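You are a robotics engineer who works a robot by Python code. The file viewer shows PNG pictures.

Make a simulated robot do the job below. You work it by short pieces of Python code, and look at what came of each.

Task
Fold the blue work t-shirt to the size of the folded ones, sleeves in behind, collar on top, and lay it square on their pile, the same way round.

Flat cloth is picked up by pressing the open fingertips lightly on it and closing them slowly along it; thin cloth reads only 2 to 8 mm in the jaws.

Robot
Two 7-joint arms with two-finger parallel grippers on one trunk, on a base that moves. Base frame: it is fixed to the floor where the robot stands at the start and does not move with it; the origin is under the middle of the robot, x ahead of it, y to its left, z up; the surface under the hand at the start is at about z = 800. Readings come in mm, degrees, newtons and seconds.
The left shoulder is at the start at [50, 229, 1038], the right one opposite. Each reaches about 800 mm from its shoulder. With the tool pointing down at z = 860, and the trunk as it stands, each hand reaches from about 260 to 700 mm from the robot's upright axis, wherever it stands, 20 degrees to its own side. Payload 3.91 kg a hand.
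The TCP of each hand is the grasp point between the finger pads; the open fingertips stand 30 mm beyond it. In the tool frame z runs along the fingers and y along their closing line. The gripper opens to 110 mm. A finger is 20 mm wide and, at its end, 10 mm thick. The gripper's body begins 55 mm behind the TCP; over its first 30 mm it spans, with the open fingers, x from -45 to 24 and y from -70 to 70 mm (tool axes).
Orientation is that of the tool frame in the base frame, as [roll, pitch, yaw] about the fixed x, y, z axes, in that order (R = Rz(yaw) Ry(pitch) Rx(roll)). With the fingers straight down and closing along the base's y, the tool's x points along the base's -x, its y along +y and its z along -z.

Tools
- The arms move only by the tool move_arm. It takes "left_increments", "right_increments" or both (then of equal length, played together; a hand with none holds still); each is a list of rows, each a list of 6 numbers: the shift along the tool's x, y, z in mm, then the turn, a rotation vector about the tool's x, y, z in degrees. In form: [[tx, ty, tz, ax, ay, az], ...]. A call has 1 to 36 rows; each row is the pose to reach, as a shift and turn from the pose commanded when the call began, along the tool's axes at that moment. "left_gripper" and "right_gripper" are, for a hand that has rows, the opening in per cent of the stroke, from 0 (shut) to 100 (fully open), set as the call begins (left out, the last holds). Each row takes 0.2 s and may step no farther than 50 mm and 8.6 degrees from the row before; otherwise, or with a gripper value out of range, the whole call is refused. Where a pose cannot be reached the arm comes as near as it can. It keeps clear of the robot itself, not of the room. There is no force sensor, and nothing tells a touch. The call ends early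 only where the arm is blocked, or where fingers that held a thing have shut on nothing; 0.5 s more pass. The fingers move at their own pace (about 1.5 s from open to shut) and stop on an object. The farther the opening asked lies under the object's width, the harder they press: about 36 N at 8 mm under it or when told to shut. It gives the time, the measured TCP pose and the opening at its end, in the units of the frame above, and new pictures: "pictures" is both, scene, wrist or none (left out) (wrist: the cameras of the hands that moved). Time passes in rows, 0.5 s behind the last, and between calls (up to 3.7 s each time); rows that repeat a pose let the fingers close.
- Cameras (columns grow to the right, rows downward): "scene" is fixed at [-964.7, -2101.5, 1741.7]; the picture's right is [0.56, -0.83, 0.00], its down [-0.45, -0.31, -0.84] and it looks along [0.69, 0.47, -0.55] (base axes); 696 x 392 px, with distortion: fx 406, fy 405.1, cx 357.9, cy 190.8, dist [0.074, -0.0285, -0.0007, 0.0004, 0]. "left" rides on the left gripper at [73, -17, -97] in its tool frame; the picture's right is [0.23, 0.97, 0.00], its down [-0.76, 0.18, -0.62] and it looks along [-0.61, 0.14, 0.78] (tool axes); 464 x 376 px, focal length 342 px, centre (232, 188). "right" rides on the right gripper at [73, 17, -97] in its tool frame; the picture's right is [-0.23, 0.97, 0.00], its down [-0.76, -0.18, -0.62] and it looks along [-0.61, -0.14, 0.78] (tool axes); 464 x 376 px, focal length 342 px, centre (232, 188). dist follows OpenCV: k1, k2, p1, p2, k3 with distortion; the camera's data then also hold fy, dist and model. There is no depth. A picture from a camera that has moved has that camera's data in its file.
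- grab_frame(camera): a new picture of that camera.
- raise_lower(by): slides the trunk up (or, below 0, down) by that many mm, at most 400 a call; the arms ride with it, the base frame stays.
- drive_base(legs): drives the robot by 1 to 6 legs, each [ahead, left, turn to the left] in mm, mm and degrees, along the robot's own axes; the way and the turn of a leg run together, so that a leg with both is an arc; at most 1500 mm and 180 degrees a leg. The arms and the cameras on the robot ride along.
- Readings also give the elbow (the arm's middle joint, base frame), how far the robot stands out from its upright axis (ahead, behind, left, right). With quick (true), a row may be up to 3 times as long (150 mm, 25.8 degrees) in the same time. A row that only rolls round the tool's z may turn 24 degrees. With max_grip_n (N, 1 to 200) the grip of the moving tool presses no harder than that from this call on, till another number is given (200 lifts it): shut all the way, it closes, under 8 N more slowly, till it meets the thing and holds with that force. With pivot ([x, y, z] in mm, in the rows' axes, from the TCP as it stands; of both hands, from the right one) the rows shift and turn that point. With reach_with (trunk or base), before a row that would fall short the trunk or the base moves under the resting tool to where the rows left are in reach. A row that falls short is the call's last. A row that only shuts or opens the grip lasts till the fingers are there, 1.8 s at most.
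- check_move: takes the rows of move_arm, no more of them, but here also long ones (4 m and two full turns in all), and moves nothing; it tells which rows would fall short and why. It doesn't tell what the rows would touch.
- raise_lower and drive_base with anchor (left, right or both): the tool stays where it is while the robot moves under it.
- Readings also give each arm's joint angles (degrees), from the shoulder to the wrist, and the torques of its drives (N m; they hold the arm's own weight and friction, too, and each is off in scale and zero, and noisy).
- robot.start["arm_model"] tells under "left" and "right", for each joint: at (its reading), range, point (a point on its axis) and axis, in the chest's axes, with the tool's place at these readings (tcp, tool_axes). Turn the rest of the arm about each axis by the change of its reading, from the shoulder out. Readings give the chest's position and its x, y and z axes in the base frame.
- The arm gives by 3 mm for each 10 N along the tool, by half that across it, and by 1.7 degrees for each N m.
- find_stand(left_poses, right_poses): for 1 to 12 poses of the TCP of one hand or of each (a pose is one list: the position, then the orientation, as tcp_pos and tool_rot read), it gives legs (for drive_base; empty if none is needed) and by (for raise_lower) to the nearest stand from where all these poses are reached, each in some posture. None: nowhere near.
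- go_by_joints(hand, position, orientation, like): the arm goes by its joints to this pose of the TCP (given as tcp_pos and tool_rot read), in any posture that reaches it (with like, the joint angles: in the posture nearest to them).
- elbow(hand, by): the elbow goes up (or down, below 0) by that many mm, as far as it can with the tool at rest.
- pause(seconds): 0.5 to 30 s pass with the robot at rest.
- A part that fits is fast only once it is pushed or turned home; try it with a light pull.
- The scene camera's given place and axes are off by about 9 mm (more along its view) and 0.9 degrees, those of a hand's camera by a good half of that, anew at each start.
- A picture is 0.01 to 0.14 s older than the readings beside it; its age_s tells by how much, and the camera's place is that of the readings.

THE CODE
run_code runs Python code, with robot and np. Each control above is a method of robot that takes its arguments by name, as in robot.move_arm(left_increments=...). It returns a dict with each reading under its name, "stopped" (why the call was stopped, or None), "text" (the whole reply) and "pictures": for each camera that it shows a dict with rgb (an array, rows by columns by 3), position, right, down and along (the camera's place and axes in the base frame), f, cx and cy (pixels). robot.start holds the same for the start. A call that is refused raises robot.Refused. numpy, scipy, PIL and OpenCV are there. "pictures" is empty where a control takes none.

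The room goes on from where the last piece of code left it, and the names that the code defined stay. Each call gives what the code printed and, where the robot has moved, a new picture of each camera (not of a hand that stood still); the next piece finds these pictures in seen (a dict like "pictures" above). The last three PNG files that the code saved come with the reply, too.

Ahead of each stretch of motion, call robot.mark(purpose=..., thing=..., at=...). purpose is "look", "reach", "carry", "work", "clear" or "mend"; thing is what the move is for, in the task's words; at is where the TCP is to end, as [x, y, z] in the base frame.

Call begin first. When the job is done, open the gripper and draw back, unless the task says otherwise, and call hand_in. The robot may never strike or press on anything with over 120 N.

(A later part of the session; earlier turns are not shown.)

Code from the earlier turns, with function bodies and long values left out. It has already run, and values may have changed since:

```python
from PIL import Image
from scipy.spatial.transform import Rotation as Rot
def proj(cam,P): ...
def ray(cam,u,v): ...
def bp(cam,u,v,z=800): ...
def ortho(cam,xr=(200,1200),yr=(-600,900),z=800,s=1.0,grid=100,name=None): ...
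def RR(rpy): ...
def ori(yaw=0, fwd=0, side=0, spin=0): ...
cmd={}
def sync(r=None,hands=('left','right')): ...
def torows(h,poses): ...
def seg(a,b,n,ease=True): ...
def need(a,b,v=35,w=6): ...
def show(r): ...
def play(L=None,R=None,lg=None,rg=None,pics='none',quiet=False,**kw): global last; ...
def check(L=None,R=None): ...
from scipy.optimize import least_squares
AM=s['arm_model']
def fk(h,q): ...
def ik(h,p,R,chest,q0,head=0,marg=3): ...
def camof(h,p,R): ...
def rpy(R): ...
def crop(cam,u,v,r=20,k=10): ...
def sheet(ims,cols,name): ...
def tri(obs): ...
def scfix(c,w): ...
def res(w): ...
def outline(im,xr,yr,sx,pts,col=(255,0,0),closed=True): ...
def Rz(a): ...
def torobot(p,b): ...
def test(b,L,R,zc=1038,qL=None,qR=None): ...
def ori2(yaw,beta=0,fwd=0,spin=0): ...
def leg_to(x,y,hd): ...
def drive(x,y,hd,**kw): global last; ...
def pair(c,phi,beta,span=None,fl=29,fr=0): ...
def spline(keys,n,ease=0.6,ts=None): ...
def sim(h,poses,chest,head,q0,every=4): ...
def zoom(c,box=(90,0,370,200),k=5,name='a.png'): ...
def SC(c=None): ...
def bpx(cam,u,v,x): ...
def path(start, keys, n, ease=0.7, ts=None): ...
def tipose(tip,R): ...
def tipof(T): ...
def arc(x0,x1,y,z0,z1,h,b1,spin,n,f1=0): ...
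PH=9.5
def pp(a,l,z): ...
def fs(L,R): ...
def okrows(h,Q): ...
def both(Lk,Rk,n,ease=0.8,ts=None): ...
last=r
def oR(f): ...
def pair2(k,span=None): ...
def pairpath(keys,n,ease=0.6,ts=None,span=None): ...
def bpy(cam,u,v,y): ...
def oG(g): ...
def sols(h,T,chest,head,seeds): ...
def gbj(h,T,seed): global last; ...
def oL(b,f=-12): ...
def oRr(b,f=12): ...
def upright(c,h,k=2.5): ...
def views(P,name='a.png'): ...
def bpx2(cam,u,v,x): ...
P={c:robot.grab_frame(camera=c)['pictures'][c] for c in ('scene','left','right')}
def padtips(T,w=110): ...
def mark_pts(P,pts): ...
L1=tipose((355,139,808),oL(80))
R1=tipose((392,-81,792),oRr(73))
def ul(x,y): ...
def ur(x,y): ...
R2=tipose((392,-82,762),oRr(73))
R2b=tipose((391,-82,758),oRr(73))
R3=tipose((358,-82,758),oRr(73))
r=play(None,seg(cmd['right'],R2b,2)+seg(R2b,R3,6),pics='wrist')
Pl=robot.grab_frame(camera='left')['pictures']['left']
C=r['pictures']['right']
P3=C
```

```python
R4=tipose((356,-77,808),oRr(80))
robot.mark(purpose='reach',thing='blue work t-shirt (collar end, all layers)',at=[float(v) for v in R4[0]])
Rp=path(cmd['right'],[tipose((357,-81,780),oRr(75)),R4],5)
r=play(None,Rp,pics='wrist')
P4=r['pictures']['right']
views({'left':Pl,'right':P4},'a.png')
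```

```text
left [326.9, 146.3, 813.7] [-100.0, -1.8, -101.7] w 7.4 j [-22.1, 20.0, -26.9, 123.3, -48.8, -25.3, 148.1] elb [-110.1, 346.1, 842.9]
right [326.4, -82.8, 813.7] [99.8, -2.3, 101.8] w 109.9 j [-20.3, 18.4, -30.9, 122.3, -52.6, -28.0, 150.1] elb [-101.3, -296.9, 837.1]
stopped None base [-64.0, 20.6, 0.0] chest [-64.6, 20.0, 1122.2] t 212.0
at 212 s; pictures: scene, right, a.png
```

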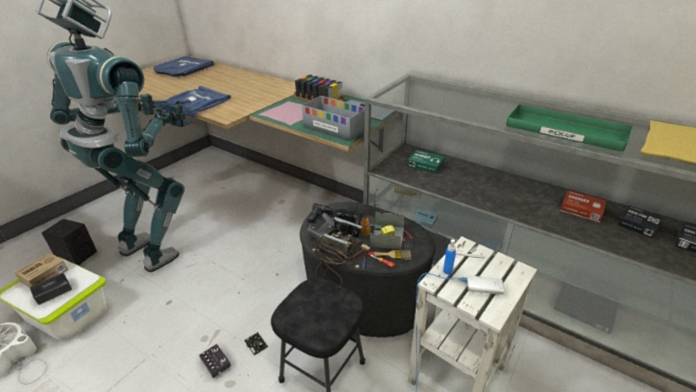

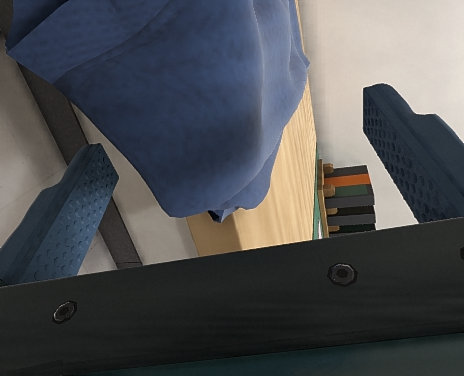

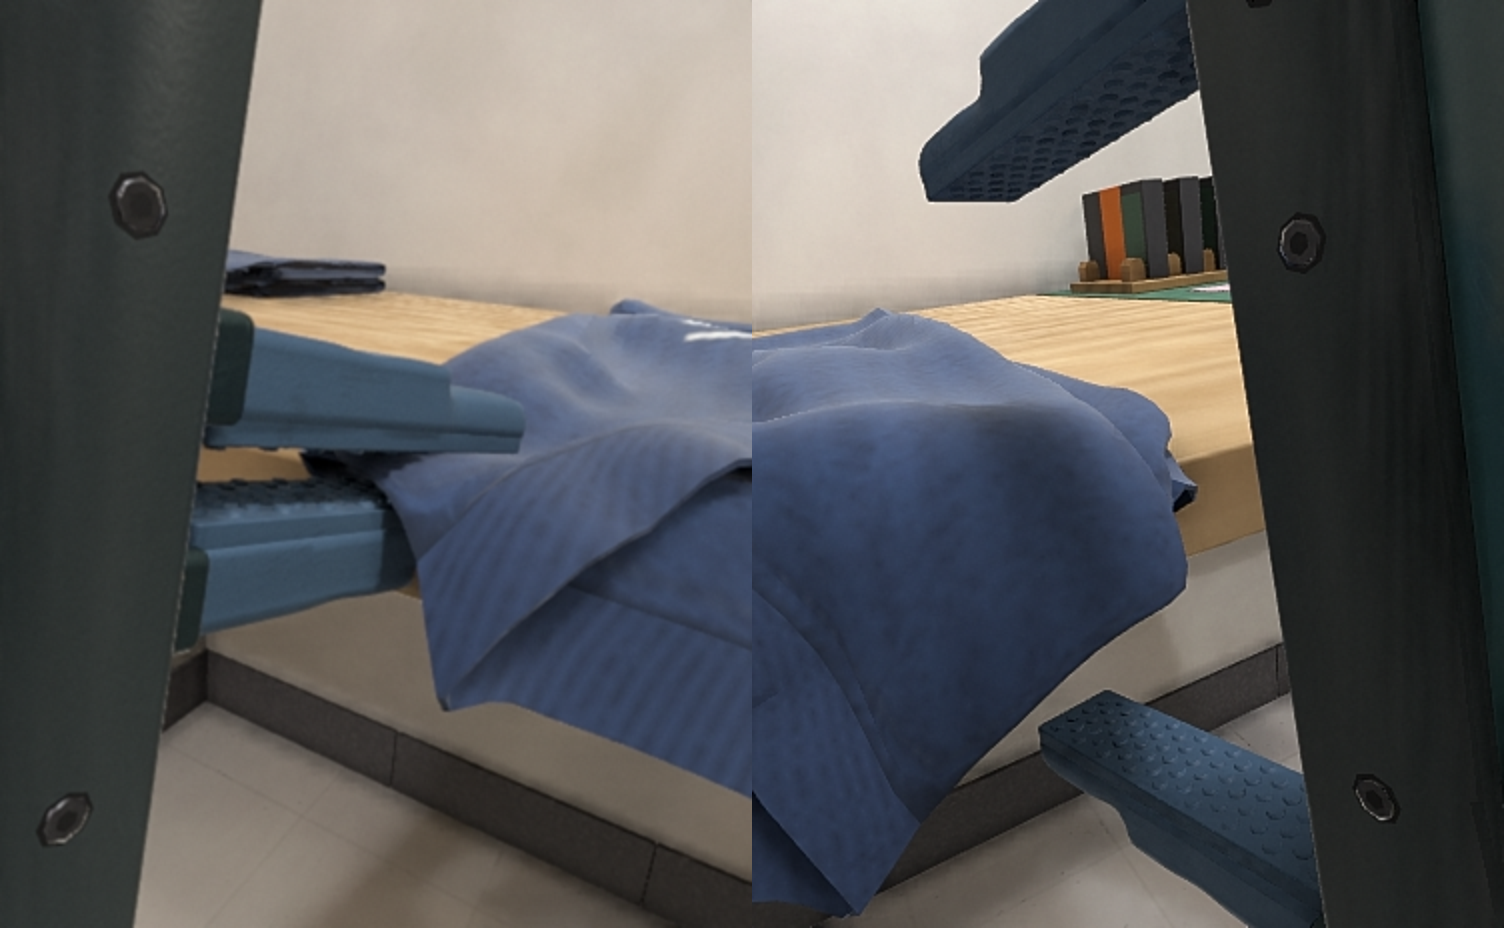

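```python
for nm,a,b in (('hem corner',(1186,281),(1197,488)),('hem low',(1182,299),(1192,501)),('shoulder',(1170,338),(1186,590)),('seam',(832,598),(920,825))):
    print(nm,tri([(P3,*ur(*a)),(P4,*ur(*b))]))
Image.fromarray(P4['rgb'][150:250,150:300]).resize((1200,800),Image.BICUBIC).rotate(90,expand=True).save('b.png')
```

```text
hem corner (array([ 352. , -116.4,  793.7]), [[0.0, -1.1], [-0.0, 1.0]])
hem low (array([ 354.1, -116.3,  789.8]), [[0.1, -1.8], [-0.0, 1.6]])
shoulder (array([310.5, -86.1, 794. ]), [[0.1, -1.8], [-0.0, 1.5]])
seam (array([321. , -37.1, 762.9]), [[-0.0, -0.1], [0.1, 0.1]])
at 212 s; pictures: b.png
```

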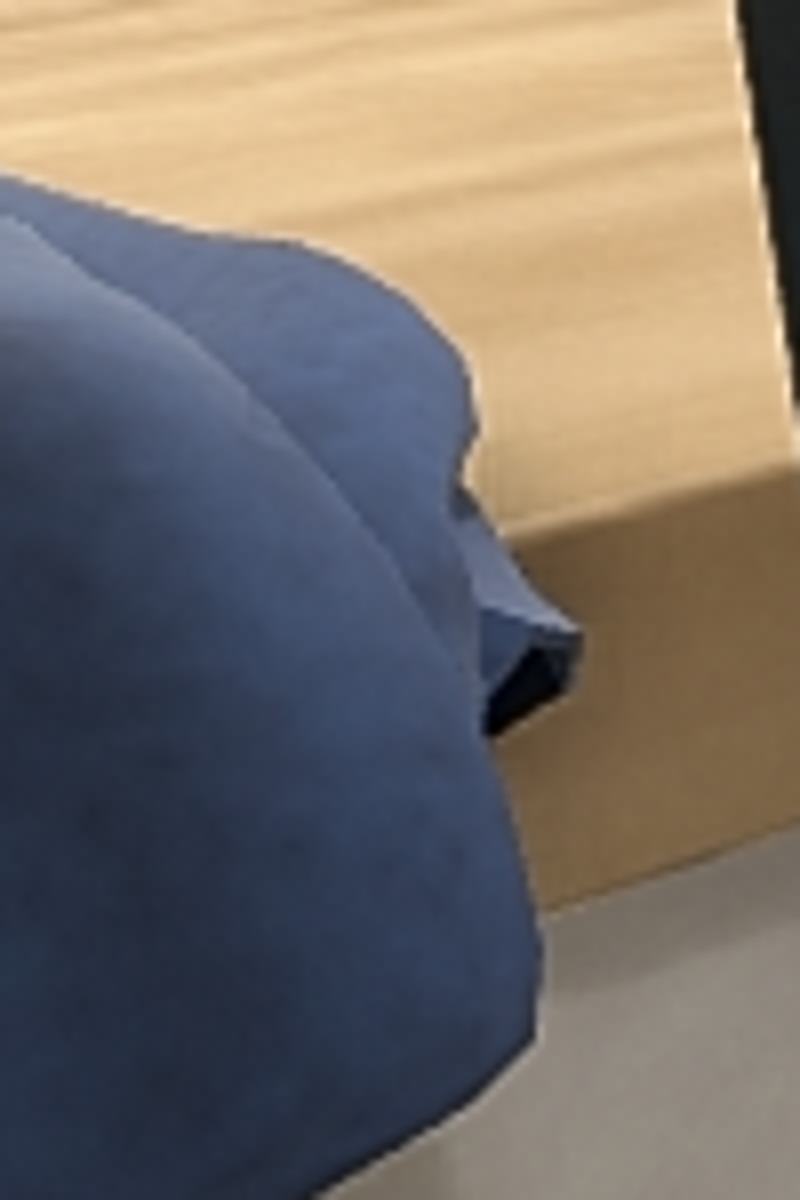

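```python
def edge_line(obs):
    # obs: list of (cam, u, v); edge is along y: solve x,z
    A=[];b=[]
    for c,u,v in obs:
        d=ray(c,u,v); n=np.array([d[2],-d[0]]); n/=np.linalg.norm(n); A.append(n); b.append(n@c['position'][[0,2]])
    A=np.array(A);b=np.array(b); s=np.linalg.lstsq(A,b,rcond=None)[0]; return s.round(1),(A@s-b).round(2)
print('top',edge_line([(P3,*ur(1175,258)),(P3,*ur(1222,255)),(P4,*ur(1185,461)),(P4,*ur(1250,446))]))
print('top + first',edge_line([(P3,*ur(1175,258)),(P3,*ur(1222,255)),(P4,*ur(1185,461)),(P4,*ur(1250,446)),(P['right'],*ur(1120,404)),(P['right'],*ur(1235,379))]))
print('bottom',edge_line([(P3,*ur(1030,406)),(P3,*ur(1235,364)),(P4,*ur(1190,556)),(P4,*ur(1262,533))]))
for y in (-122,-118,-114,-110,-106): print(y,bpy(P4,*ur(1197,488),y),bpy(P3,*ur(1186,281),y),bpy(P['right'],*ur(1088,395),y))
```

```text
top (array([364.4, 796.4]), array([ 0.28, -0.29,  0.32, -0.31]))
top + first (array([363. , 796.6]), array([ 0.23, -0.33,  0.56, -0.06, -0.14, -0.26]))
bottom (array([366.9, 768.5]), array([ 0.03, -0.04,  0.2 , -0.2 ]))
-122 [ 362. -122.  790.] [ 360. -122.  792.] [ 368. -122.  800.]
-118 [ 355. -118.  792.] [ 354. -118.  793.] [ 359. -118.  803.]
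-114 [ 349. -114.  795.] [ 348. -114.  794.] [ 350. -114.  807.]
-110 [ 343. -110.  798.] [ 342. -110.  796.] [ 342. -110.  810.]
-106 [ 337. -106.  800.] [ 336. -106.  797.] [ 333. -106.  813.]
at 212 s; pictures: none, as the robot has not moved
```

```python
R5=tipose((360,-78,808),oRr(80))
r=play(None,[R5]*14,rg=0,max_grip_n=25,pics='wrist')
P5=r['pictures']['right']
views({'left':Pl,'right':P5},'a.png')
```

```text
left [326.9, 146.2, 813.7] [-100.0, -1.8, -101.7] w 7.4 j [-22.1, 20.0, -26.9, 123.3, -48.8, -25.3, 148.1] elb [-110.2, 347.0, 843.0]
right [329.2, -84.0, 813.0] [100.0, -2.7, 101.8] w 8.1 j [-19.8, 18.5, -30.8, 122.0, -51.5, -28.1, 149.9] elb [-98.2, -297.9, 836.9]
stopped None base [-64.0, 20.6, 0.0] chest [-64.6, 19.9, 1122.2] t 215.6
at 216 s; pictures: scene, right, a.png
```

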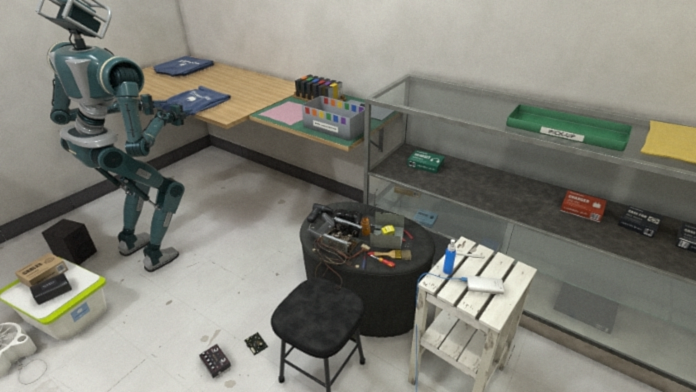

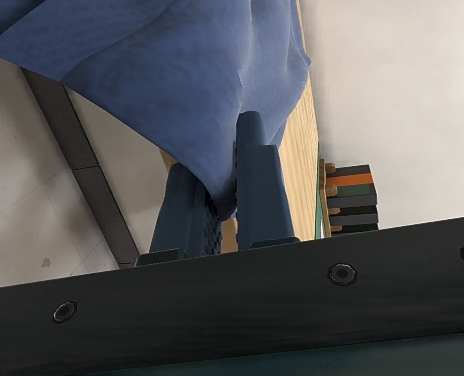

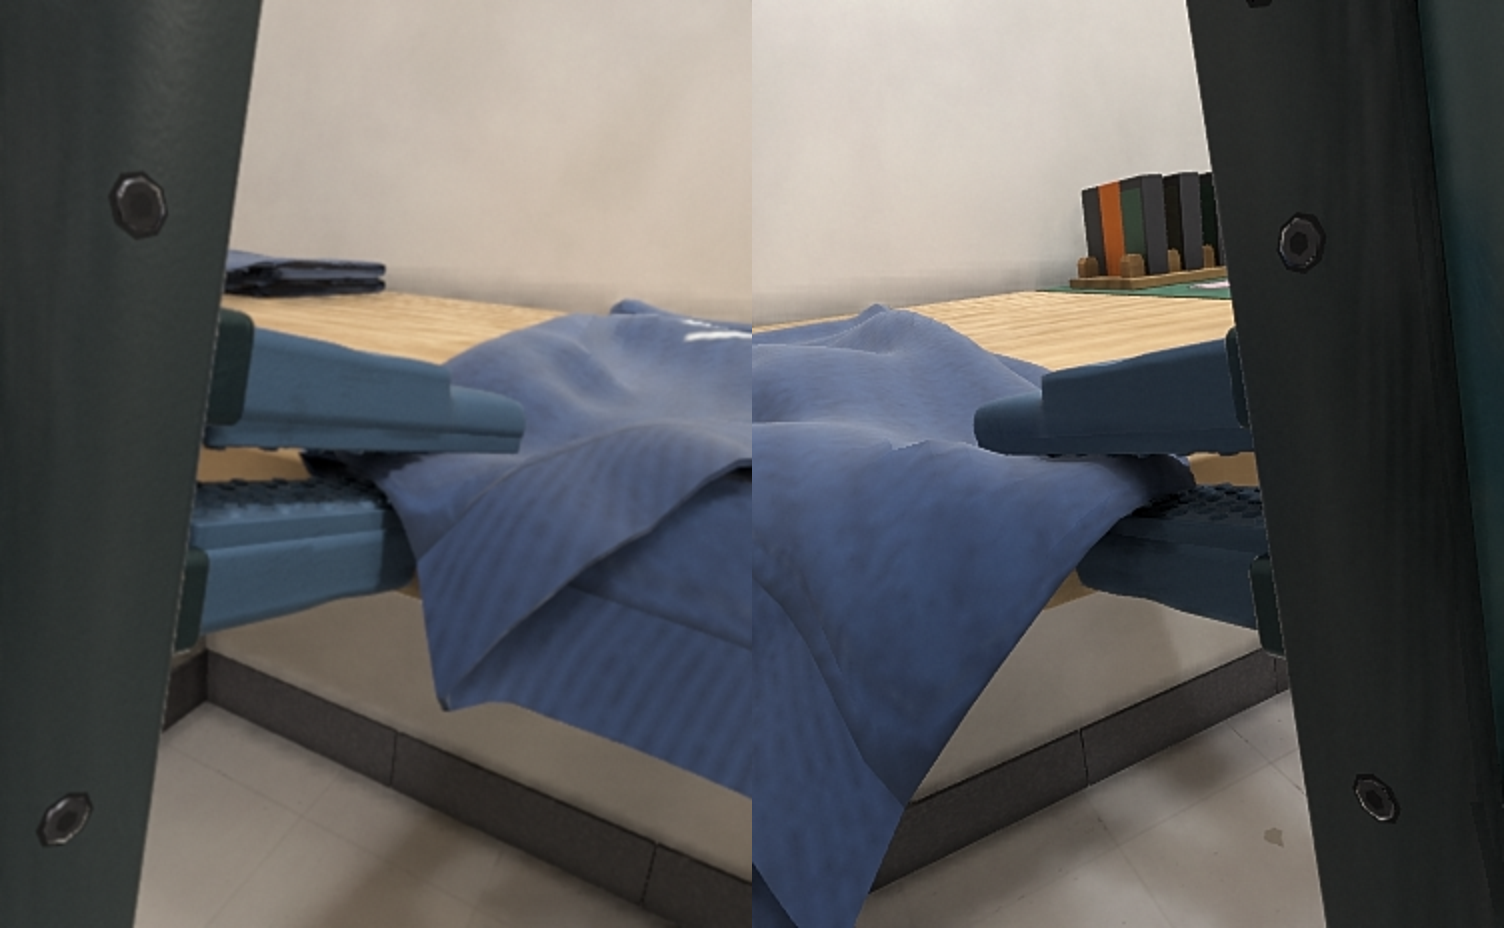

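```python
qL0=last['left_joint angles']; qR0=last['right_joint angles']
def PL(a,l,z,b,f=-12): return tipose(pp(a,l,z),ori2(90+PH,b,f,0))
def PR(a,l,z,b,f=12): return tipose(pp(a,l,z),ori2(90+PH,b,f,180))
def lay(fl=-12,fr=12):
    ks=[(168,1150,85),(90,1075,82),(0,985,76),(-70,915,70),(-125,858,62)]
    return [PL(a,109,z,b,fl) for a,z,b in ks],[PR(a,-109,z,b,fr) for a,z,b in ks]
for base in [(212,410,0),(212,440,0),(205,410,8),(205,440,8),(195,410,15)]:
  for zc in (1122,):
    Ls,Rs=lay(-5,15)
    print(base,zc)
    for h,S,q in (('left',Ls,qL0),('right',Rs,qR0)):
        q=np.array(q)
        for T in S[::-1]:
            q,e,a=ik(h,*T,[base[0],base[1],zc],q,base[2]); el=fk(h,q)[2][3]; el=Rz(base[2]).apply(el)+[base[0],base[1],zc]
            print('  ',h,T[0].round(),q.round().astype(int),f'e{e:.0f}/{a:.0f}','elb',el.round())
```

```text
(212, 410, 0) 1122
   left [670. 702. 872.] [ -6  45 -13 130   1 -58 141] e0/0 elb [259. 855. 899.]
   left [723. 711. 925.] [  5  44 -14 125   1 -56 138] e0/0 elb [302. 851. 898.]
   left [791. 722. 992.] [ 22  42 -17 115   6 -54 132] e0/0 elb [369. 842. 912.]
   left [ 879.  737. 1079.] [ 44  37 -22  96  11 -50 124] e0/0 elb [451. 818. 952.]
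   left [ 956.  750. 1153.] [ 63  30 -26  72  17 -43 114] e0/0 elb [ 514.  785. 1015.]
   right [709. 477. 872.] [ 18  -1 -44 105 -10 -59 121] e0/0 elb [373. 199. 833.]
   right [761. 486. 925.] [ 27  -3 -41  98  -9 -54 120] e0/0 elb [415. 212. 854.]
   right [830. 497. 992.] [ 40  -7 -38  86  -6 -49 118] e0/0 elb [472. 231. 899.]
   right [ 918.  512. 1079.] [ 60 -12 -34  61   0 -37 116] e0/0 elb [531. 259. 988.]
   right [ 994.  525. 1153.] [ 94 -20 -83  11  51 -11 125] e10/0 elb [ 546.  306. 1144.]
(212, 440, 0) 1122
   left [670. 702. 872.] [ -3  38 -16 131  -4 -62 137] e0/0 elb [266. 854. 873.]
   left [723. 711. 925.] [  7  37 -16 126  -3 -60 134] e0/0 elb [312. 851. 875.]
   left [791. 722. 992.] [ 23  35 -18 116   2 -58 130] e0/0 elb [380. 843. 894.]
   left [ 879.  737. 1079.] [ 44  31 -21  97   7 -53 123] e0/0 elb [461. 823. 940.]
   left [ 956.  750. 1153.] [ 62  25 -24  74  11 -45 115] e0/0 elb [ 521.  795. 1006.]
   right [709. 477. 872.] [ 19   5 -43 109  -6 -59 121] e0/0 elb [374. 198. 833.]
   right [761. 486. 925.] [ 27   2 -41 102  -5 -54 120] e0/0 elb [417. 212. 853.]
   right [830. 497. 992.] [ 40  -2 -38  90  -2 -50 118] e0/0 elb [473. 232. 895.]
   right [ 918.  512. 1079.] [ 59  -7 -36  66   4 -39 115] e0/0 elb [533. 262. 980.]
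   right [ 994.  525. 1153.] [ 87 -19 -31  17  22 -17 100] e0/0 elb [ 553.  319. 1124.]
(205, 410, 8) 1122
   left [670. 702. 872.] [  8  37 -23 123   3 -58 132] e0/0 elb [250. 828. 874.]
   left [723. 711. 925.] [ 18  34 -24 117   3 -55 130] e0/0 elb [295. 823. 879.]
   left [791. 722. 992.] [ 32  31 -25 106   6 -53 125] e0/0 elb [361. 815. 902.]
   left [ 879.  737. 1079.] [ 52  24 -27  85  11 -46 119] e0/0 elb [439. 795. 958.]
   left [ 956.  750. 1153.] [ 71  17 -30  57  17 -36 110] e0/0 elb [ 497.  763. 1039.]
   right [709. 477. 872.] [ 16   5 -39 110 -11 -61 124] e0/0 elb [388. 189. 828.]
   right [761. 486. 925.] [ 25   3 -37 105 -10 -57 123] e0/0 elb [430. 204. 847.]
   right [830. 497. 992.] [ 38   1 -34  93  -6 -52 120] e0/0 elb [488. 225. 888.]
   right [ 918.  512. 1079.] [ 57  -3 -32  71  -1 -43 117] e0/0 elb [548. 254. 968.]
   right [ 994.  525. 1153.] [ 80 -10 -30  34   8 -26 112] e0/0 elb [ 577.  294. 1085.]
(205, 440, 8) 1122
   left [670. 702. 872.] [  8  30 -25 124  -2 -62 129] e0/0 elb [257. 828. 855.]
   left [723. 711. 925.] [ 18  28 -25 118  -1 -58 128] e0/0 elb [303. 824. 863.]
   left [791. 722. 992.] [ 32  25 -25 107   2 -56 124] e0/0 elb [370. 818. 890.]
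   left [ 879.  737. 1079.] [ 51  20 -26  87   6 -49 119] e0/0 elb [447. 801. 949.]
   left [ 956.  750. 1153.] [ 69  13 -28  59  11 -38 112] e0/0 elb [ 502.  774. 1032.]
   right [709. 477. 872.] [ 15  11 -38 114  -7 -61 125] e0/0 elb [389. 187. 831.]
   right [761. 486. 925.] [ 24   9 -36 108  -6 -57 123] e0/0 elb [432. 202. 848.]
   right [830. 497. 992.] [ 37   7 -34  97  -2 -53 121] e0/0 elb [489. 224. 887.]
   right [ 918.  512. 1079.] [ 56   2 -32  75   4 -44 117] e0/0 elb [550. 256. 962.]
   right [ 994.  525. 1153.] [ 77  -4 -32  42  13 -29 110] e0/0 elb [ 583.  296. 1067.]
(195, 410, 15) 1122
   left [670. 702. 872.] [ 17  28 -30 115   5 -58 125] e0/0 elb [242. 803. 861.]
   left [723. 711. 925.] [ 26  25 -30 109   4 -53 123] e0/0 elb [287. 798. 872.]
   left [791. 722. 992.] [ 39  20 -30  97   7 -49 120] e0/0 elb [350. 791. 905.]
   left [ 879.  737. 1079.] [ 58  13 -31  73  11 -41 115] e0/0 elb [425. 773. 975.]
   left [ 956.  750. 1153.] [ 80   4 -33  36  21 -26 104] e0/0 elb [ 479.  732. 1082.]
   right [709. 477. 872.] [ 14  11 -34 115 -11 -63 127] e0/0 elb [400. 180. 828.]
   right [761. 486. 925.] [ 23  10 -32 109 -10 -59 125] e0/0 elb [443. 196. 845.]
   right [830. 497. 992.] [ 36   8 -30  98  -6 -55 122] e0/0 elb [500. 218. 882.]
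   right [ 918.  512. 1079.] [ 54   5 -29  77   0 -46 118] e0/0 elb [560. 250. 956.]
   right [ 994.  525. 1153.] [ 74   0 -28  47   7 -33 112] e0/0 elb [ 594.  287. 1055.]
at 216 s; pictures: none, as the robot has not moved
```

```python
ch=[-64.4,20,1122]
q=np.array([-21.0, 27.9, -37.8, 132.2, -43.3, -42.9, 148.4]); T0=tipose((312,-83,808),oRr(71))
for T,real in ((R1,[-7.6, 24.7, -36.8, 119.1, -36.8, -38.9, 148.2]),(R2,[-11.2, 20.6, -33.2, 113.8, -40.7, -31.7, 148.4]),(R3,[-18.3, 19.7, -31.6, 117.1, -45.8, -29.6, 149.3]),(R4,[-20.3, 18.4, -30.9, 122.3, -52.6, -28.0, 150.1])):
    for t in seg(T0,T,6): q,e,a=ik('right',*t,ch,q,0)
    T0=T; print(q.round(1),real)
q=np.array([-24.9, 27.1, -33.4, 133.1, -41.3, -39.3, 145.1])
for t in seg(tipose((308,135,808),oL(71)),L1,6): q,e,a=ik('left',*t,ch,q,0)
print(q.round(1),[-22.0, 20.1, -27.2, 123.4, -48.7, -25.7, 148.0])
print(np.array(AM['left']['range']).tolist())
```

```text
[ -7.5  24.9 -36.9 119.  -36.7 -38.7 148. ] [-7.6, 24.7, -36.8, 119.1, -36.8, -38.9, 148.2]
[ -9.4  22.9 -35.5 113.6 -42.  -33.2 151.8] [-11.2, 20.6, -33.2, 113.8, -40.7, -31.7, 148.4]
[-16.3  22.7 -34.6 116.9 -48.1 -31.9 154.1] [-18.3, 19.7, -31.6, 117.1, -45.8, -29.6, 149.3]
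[-18.2  21.4 -33.7 122.1 -54.7 -30.9 154.5] [-20.3, 18.4, -30.9, 122.3, -52.6, -28.0, 150.1]
[-21.5  21.8 -28.4 123.4 -51.3 -26.6 152.1] [-22.0, 20.1, -27.2, 123.4, -48.7, -25.7, 148.0]
[[-66.0, 170.0], [-23.0, 147.0], [-147.0, 147.0], [2.0, 144.0], [-164.0, 164.0], [-115.0, 115.0], [-172.0, 172.0]]
at 216 s; pictures: none, as the robot has not moved
```

```python
def ik2(h,p,R,chest,q0,head=0):
    Rc=Rot.from_euler('z',head,degrees=True)
    pl=Rc.inv().apply(np.asarray(p,float)-np.asarray(chest,float)); Rl=(Rc.inv()*R).as_matrix()
    rg=np.array(AM[h]['range']); lo=rg[:,0]+3; hi=rg[:,1]-3
    q0=np.clip(np.array(q0,float),lo+.01,hi-.01)
    def f(q):
        a,B,_=fk(h,q)
        return np.r_[a-pl, 200*Rot.from_matrix(Rl.T@B).as_rotvec(), 0.02*(q-q0),0.05*max(0,q[6]-148)]
    r=least_squares(f,q0,bounds=(lo,hi),max_nfev=40)
    e=f(r.x); return r.x,np.linalg.norm(e[:3]),np.degrees(np.linalg.norm(e[3:6])/200)
def run(h,poses,base,zc,q,verbose=0):
    out=[]
    for T in poses:
        q,e,a=ik2(h,*T,[base[0],base[1],zc],q,base[2]); pts=fk(h,q)[2]
        W=lambda p:Rz(base[2]).apply(p)+[base[0],base[1],zc]
        out.append((T[0],q.copy(),e,a,W(pts[3]),W(pts[5])))
    if verbose:
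        for o in out[verbose-1::verbose]: print('  ',h,o[0].round(),o[1].round().astype(int),f'e{o[2]:.0f}/{o[3]:.0f}','elb',o[4].round(),'wr',o[5].round())
    return q,out
def rebase(T,b0,b1,dz=0):
    p=Rz(b1[2]-b0[2]).apply(T[0]-[b0[0],b0[1],0])+[b1[0],b1[1],dz]; return (p,Rz(b1[2]-b0[2])*T[1])
b0=(-64,20.6,0)
liftL=[tipose((358,140,830),oL(80)),tipose((400,140,940),oL(81)),tipose((540,140,1100),oL(84,-8))]
liftR=[tipose((360,-78,830),oRr(80)),tipose((400,-78,940),oRr(81)),tipose((540,-78,1100),oRr(84,12))]
Lp=path(cmd['left'],liftL,14); Rp=path(cmd['right'],liftR,14)
qL1,_=run('left',Lp,b0,1122,qL0,3); qR1,_=run('right',Rp,b0,1122,qR0,3)
for base in [(205,410,8),(200,410,13),(200,380,13),(205,440,10)]:
  for zc in (1210,):
    print(base,zc)
    Ls,Rs=lay(-5,12)
    for h,S,q,T in (('left',Ls,qL1,Lp[-1]),('right',Rs,qR1,Rp[-1])):
        T=rebase(T,b0,base,zc-1122)
        ps=seg(T,S[0],6)+path(S[0],S[1:],12,0)
        run(h,ps,base,zc,q,6)
```

```text
left [335. 146. 862.] [-17  25 -30 131 -39 -35 142] e0/0 elb [-80. 370. 844.] wr [152. 186. 894.]
   left [372. 146. 946.] [  0  27 -31 138 -21 -52 133] e0/0 elb [  2. 381. 841.] wr [188. 186. 975.]
   left [ 429.  146. 1028.] [ 21  23 -30 134  -7 -65 126] e0/0 elb [105. 363. 858.] wr [ 244.  181. 1053.]
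   left [ 488.  145. 1085.] [ 36  19 -29 123  -2 -69 123] e0/0 elb [173. 340. 891.] wr [ 301.  174. 1107.]
   right [334. -84. 862.] [-15  22 -34 130 -42 -38 142] e0/0 elb [ -73. -316.  837.] wr [ 151. -124.  894.]
   right [372. -84. 946.] [  1  23 -35 136 -24 -54 131] e0/0 elb [  10. -319.  833.] wr [ 188. -124.  975.]
   right [ 429.  -84. 1029.] [ 21  20 -32 133  -9 -66 125] e0/0 elb [ 110. -303.  853.] wr [ 245. -124. 1054.]
   right [ 488.  -84. 1086.] [ 36  17 -29 122  -1 -67 121] e0/0 elb [ 176. -288.  889.] wr [ 303. -124. 1107.]
(205, 410, 8) 1210
   left [ 956.  750. 1153.] [ 61  16 -28  58  10 -28 113] e0/0 elb [ 481.  757. 1080.] wr [ 767.  735. 1169.]
   left [ 812.  726. 1013.] [ 26  24 -22  96   0 -39 122] e0/0 elb [349. 780. 961.] wr [ 627.  712. 1054.]
   left [670. 702. 872.] [ -1  27 -20 111  -5 -43 126] e0/0 elb [217. 779. 930.] wr [503. 691. 961.]
   right [ 994.  526. 1153.] [ 71 -11 -30  33 -12 -20 128] e0/0 elb [ 566.  298. 1127.] wr [ 818.  457. 1169.]
   right [ 850.  502. 1013.] [ 35  -1 -35  82 -18 -40 128] e0/0 elb [471. 233. 964.] wr [ 678.  433. 1053.]
   right [708. 478. 872.] [ 10   4 -39  99 -22 -48 131] e0/0 elb [355. 192. 907.] wr [553. 412. 959.]
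(200, 410, 13) 1210
   left [ 956.  750. 1153.] [ 67   8 -33  45  12 -22 112] e0/0 elb [ 473.  743. 1107.] wr [ 767.  735. 1169.]
   left [ 812.  726. 1013.] [ 32  18 -27  89   0 -37 120] e0/0 elb [345. 770. 967.] wr [ 627.  712. 1054.]
   left [670. 702. 872.] [  6  24 -26 107  -3 -43 124] e0/0 elb [215. 772. 927.] wr [503. 691. 961.]
   right [ 994.  526. 1153.] [ 66  -3 -29  44 -10 -26 125] e0/0 elb [ 576.  290. 1102.] wr [ 818.  457. 1169.]
   right [ 850.  502. 1013.] [ 32   3 -31  87 -18 -42 128] e0/0 elb [477. 231. 957.] wr [ 678.  433. 1053.]
   right [708. 478. 872.] [  7   6 -35 102 -22 -49 132] e0/0 elb [359. 189. 905.] wr [553. 412. 959.]
(200, 380, 13) 1210
   left [ 956.  750. 1153.] [ 69  11 -35  42  21 -19 107] e0/0 elb [ 471.  727. 1117.] wr [ 767.  735. 1169.]
   left [ 812.  726. 1013.] [ 32  21 -25  88   5 -34 117] e0/0 elb [341. 756. 974.] wr [ 627.  712. 1054.]
   left [670. 702. 872.] [  6  28 -23 105   2 -40 122] e0/0 elb [211. 757. 935.] wr [503. 691. 961.]
   right [ 994.  526. 1153.] [ 70  -8 -29  35 -17 -23 132] e0/0 elb [ 574.  287. 1123.] wr [ 818.  457. 1169.]
   right [ 850.  502. 1013.] [ 35   0 -33  82 -22 -42 131] e0/0 elb [482. 223. 964.] wr [ 678.  433. 1053.]
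   right [708. 478. 872.] [ 10   3 -38  98 -26 -50 134] e0/0 elb [369. 181. 907.] wr [553. 412. 959.]
(205, 440, 10) 1210
   left [ 956.  750. 1153.] [ 62  10 -29  56   4 -28 117] e0/0 elb [ 481.  767. 1081.] wr [ 767.  735. 1169.]
   left [ 812.  726. 1013.] [ 28  18 -26  95  -5 -41 124] e0/0 elb [353. 790. 957.] wr [ 627.  712. 1054.]
   left [670. 702. 872.] [  2  23 -25 110  -9 -46 128] e0/0 elb [222. 790. 922.] wr [503. 691. 961.]
   right [ 994.  526. 1153.] [ 65  -3 -31  47  -4 -26 122] e0/0 elb [ 574.  297. 1096.] wr [ 818.  457. 1169.]
   right [ 850.  502. 1013.] [ 31   5 -32  89 -14 -41 126] e0/0 elb [470. 239. 955.] wr [ 678.  433. 1053.]
   right [708. 478. 872.] [  6   9 -35 104 -19 -48 129] e0/0 elb [349. 197. 905.] wr [553. 412. 959.]
at 216 s; pictures: none, as the robot has not moved
```

```python
robot.mark(purpose='carry',thing='blue work t-shirt (folded), to the pile',at=[float(v) for v in PL(-125,109,858,62,-5)[0]])
liftL=[tipose((355,140,828),oL(80)),tipose((375,140,890),oL(80)),tipose((410,140,950),oL(81))]
liftR=[tipose((357,-78,828),oRr(80)),tipose((375,-78,890),oRr(80)),tipose((410,-78,950),oRr(81))]
Lp,Rp=both(liftL,liftR,10)
c=check(Lp,Rp)
if 'every row' in c['text']:
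    r=play(Lp,Rp,pics='both')
    views(r['pictures'],'a.png'); zoom(r['pictures']['scene'],(110,40,270,160),8,'b.png')
```

```text
every row is in reach
left [380.7, 145.4, 954.6] [-99.2, -1.7, -101.8] w 7.4 j [3.3, 26.8, -31.5, 137.0, -18.4, -54.3, 131.2] elb [18.0, 379.0, 841.9]
right [381.4, -84.2, 955.0] [98.9, -2.2, 101.6] w 7.8 j [4.1, 22.2, -34.1, 135.8, -22.1, -55.7, 130.3] elb [23.0, -315.0, 833.0]
stopped None base [-64.0, 20.6, 0.0] chest [-64.4, 20.0, 1122.0] t 218.3
at 218 s; pictures: scene, right, left, a.png, b.png
```

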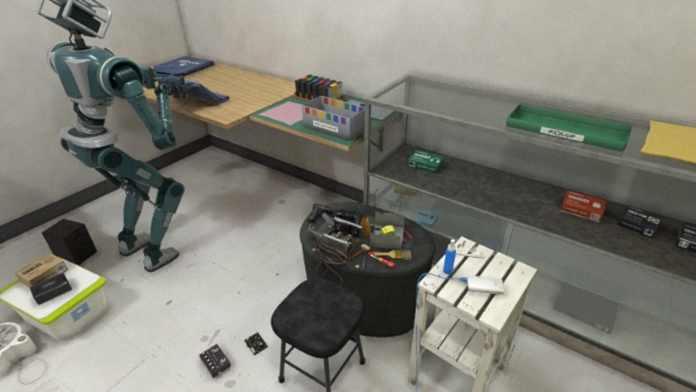

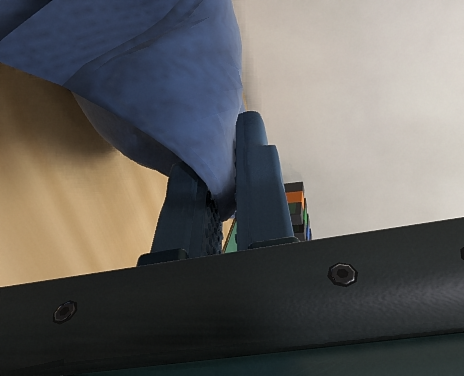

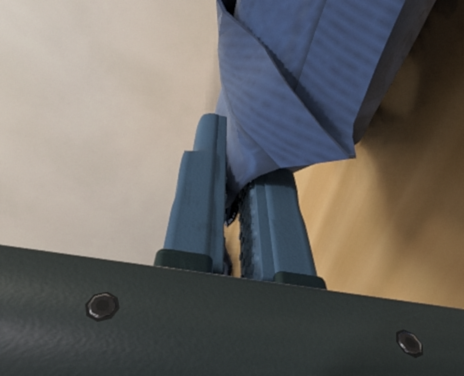

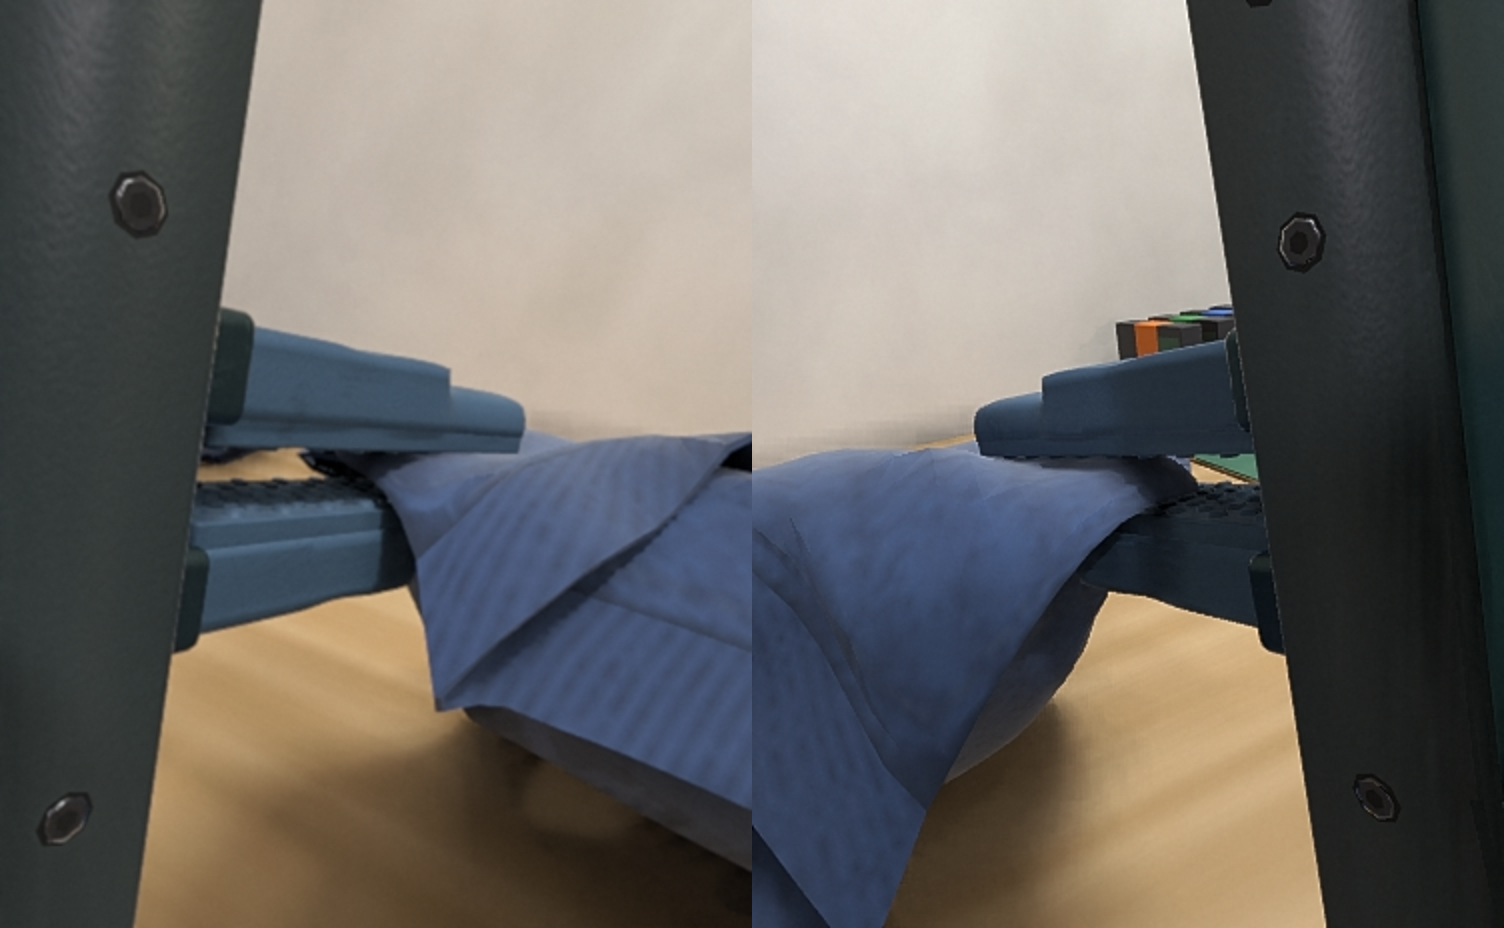

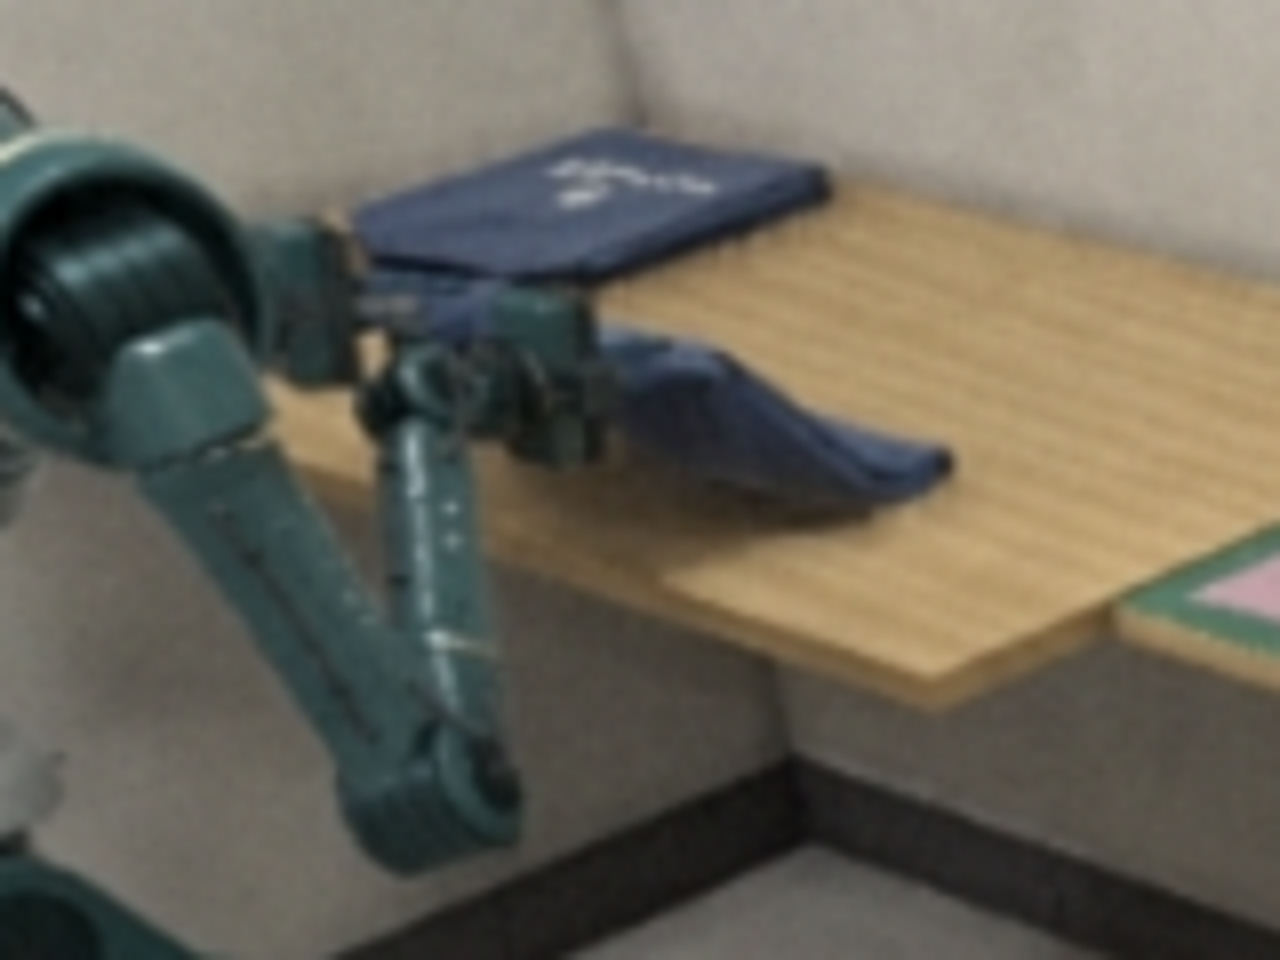

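```python
liftL=[tipose((470,140,1030),oL(80,-10)),tipose((540,140,1095),oL(78,-7))]
liftR=[tipose((470,-78,1030),oRr(80)),tipose((540,-78,1095),oRr(78,12))]
Lp,Rp=both(liftL,liftR,10)
c=check(Lp,Rp)
if 'every row' in c['text']:
    r=play(Lp,Rp)
    r=robot.raise_lower(by=88); last=r; sync(r); show(r)
    P={c:robot.grab_frame(camera=c)['pictures'][c] for c in ('scene','left','right')}
    views(P,'a.png'); zoom(P['scene'],(110,20,270,140),8,'b.png')
```

```text
every row is in reach
left [511.6, 142.3, 1100.6] [-102.0, -1.4, -96.8] w 7.8 j [43.4, 15.3, -28.2, 117.0, 1.7, -76.3, 120.9] elb [205.0, 321.9, 914.9]
right [512.3, -85.2, 1100.9] [101.7, -2.9, 101.6] w 7.8 j [42.9, 14.2, -27.1, 116.5, 5.7, -73.3, 118.9] elb [204.9, -276.0, 912.0]
stopped None base [-64.0, 20.6, 0.0] chest [-64.4, 20.0, 1121.6] t 222.6
left [512.2, 142.4, 1187.5] [-102.1, -1.3, -96.7] w 7.8 j [43.5, 15.7, -28.5, 117.0, 1.7, -76.1, 121.4] elb [205.0, 323.9, 1003.3]
right [512.1, -85.4, 1188.5] [101.7, -2.9, 101.6] w 7.8 j [43.1, 14.8, -27.6, 116.6, 5.8, -73.3, 119.5] elb [204.9, -279.1, 1000.9]
stopped None base [-64.0, 20.6, 0.0] chest [-64.3, 19.8, 1209.7] t 224.3
at 225 s; pictures: scene, right, left, a.png, b.png
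```

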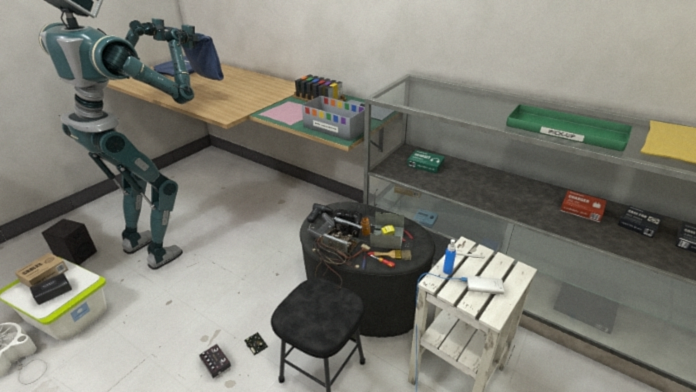

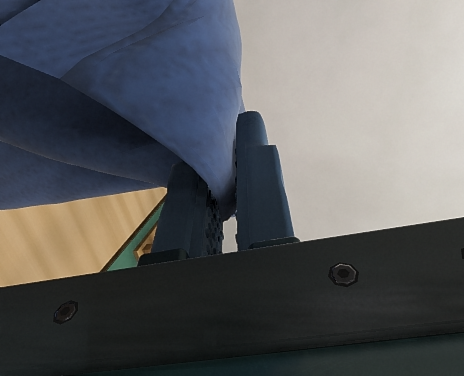

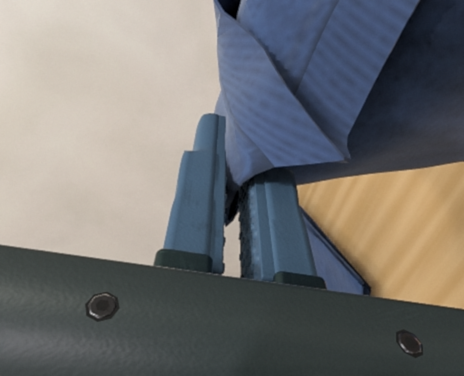

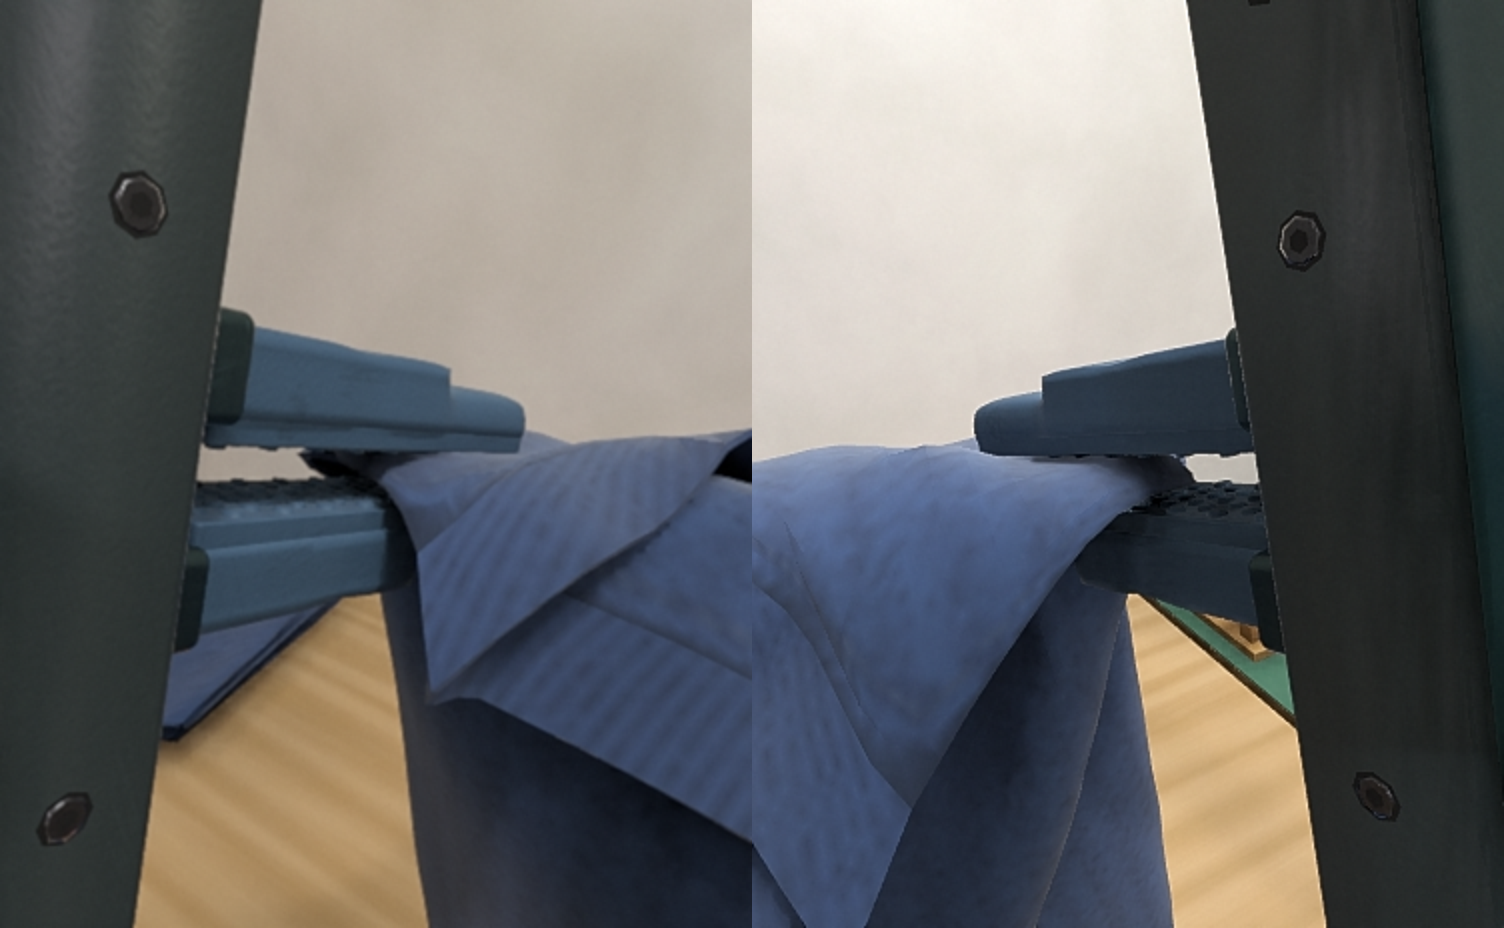

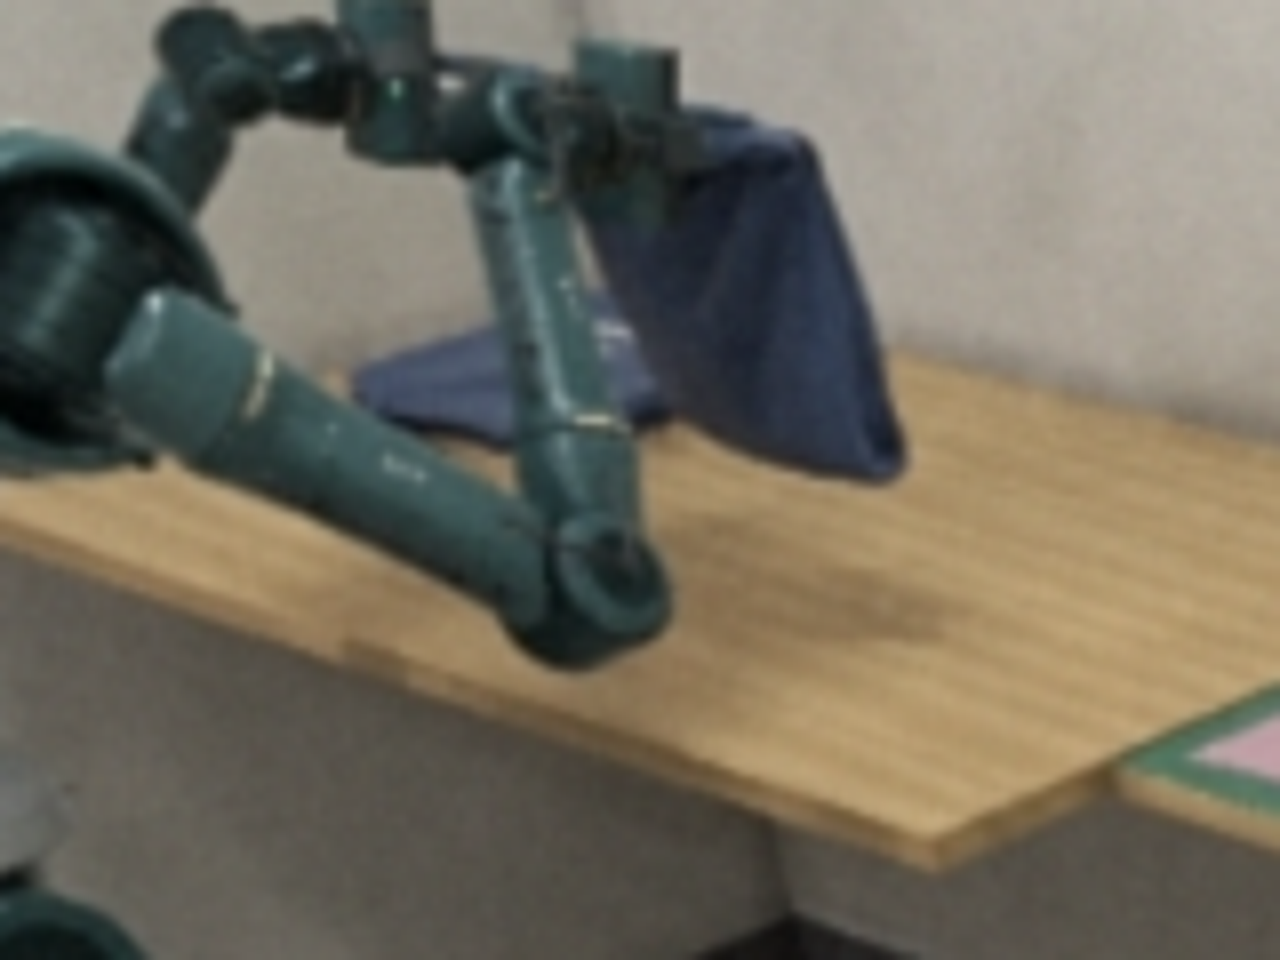

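```python
S=SC(robot.grab_frame(camera='scene')['pictures']['scene'])
zoom(S,(170,20,240,95),14,'b.png')
def zs(x,y,box=(110,20),k=8): return (box[0]+x/k-0.5,box[1]+y/k-0.5)
for nm,p in (('bottom R',(880,482)),('front R',(907,455)),('top R',(805,135))):
    print(nm,[bpy(S,*zs(*p),y) for y in (-95,-110,-125)])
print('left edge',[bpy(S,*zs(675,410),y) for y in (150,170)])
for h in ('left','right'): t=tipof(cmd[h]); print(h,t,(proj(S,t)-[110,20]+.5)*8)
L_=P['left']
for nm,p in (('pile corner bottom',(176,740)),('pile corner top',(182,722)),('edge bottom',(338,604)),('edge top',(312,600))):
    print(nm,[bp(L_,*ul(*p),z).round() for z in (800,820,838)])
Image.fromarray(L_['rgb'][190:310,280:400]).resize((960,960),Image.BICUBIC).rotate(-90).save('a.png')
```

```text
bottom R [array([587., -95., 929.]), array([ 576., -110.,  935.]), array([ 564., -125.,  941.])]
front R [array([616., -95., 942.]), array([ 604., -110.,  948.]), array([ 593., -125.,  954.])]
top R [array([ 584.,  -95., 1175.]), array([ 573., -110., 1179.]), array([ 561., -125., 1184.])]
left edge [array([602., 150., 935.]), array([616., 170., 928.])]
left [ 541.31652289  138.83594303 1181.21306173] [531.82560042  90.39848948]
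right [ 540.81478347  -79.19149572 1182.42417208] [736.24269408 132.90089273]
pile corner bottom [array([739., 476., 800.]), array([724., 458., 820.]), array([710., 441., 838.])]
pile corner top [array([758., 490., 800.]), array([741., 471., 820.]), array([727., 454., 838.])]
edge bottom [array([1015.,  506.,  800.]), array([987., 486., 820.]), array([961., 468., 838.])]
edge top [array([1002.,  536.,  800.]), array([975., 515., 820.]), array([950., 495., 838.])]
at 225 s; pictures: b.png, a.png
```

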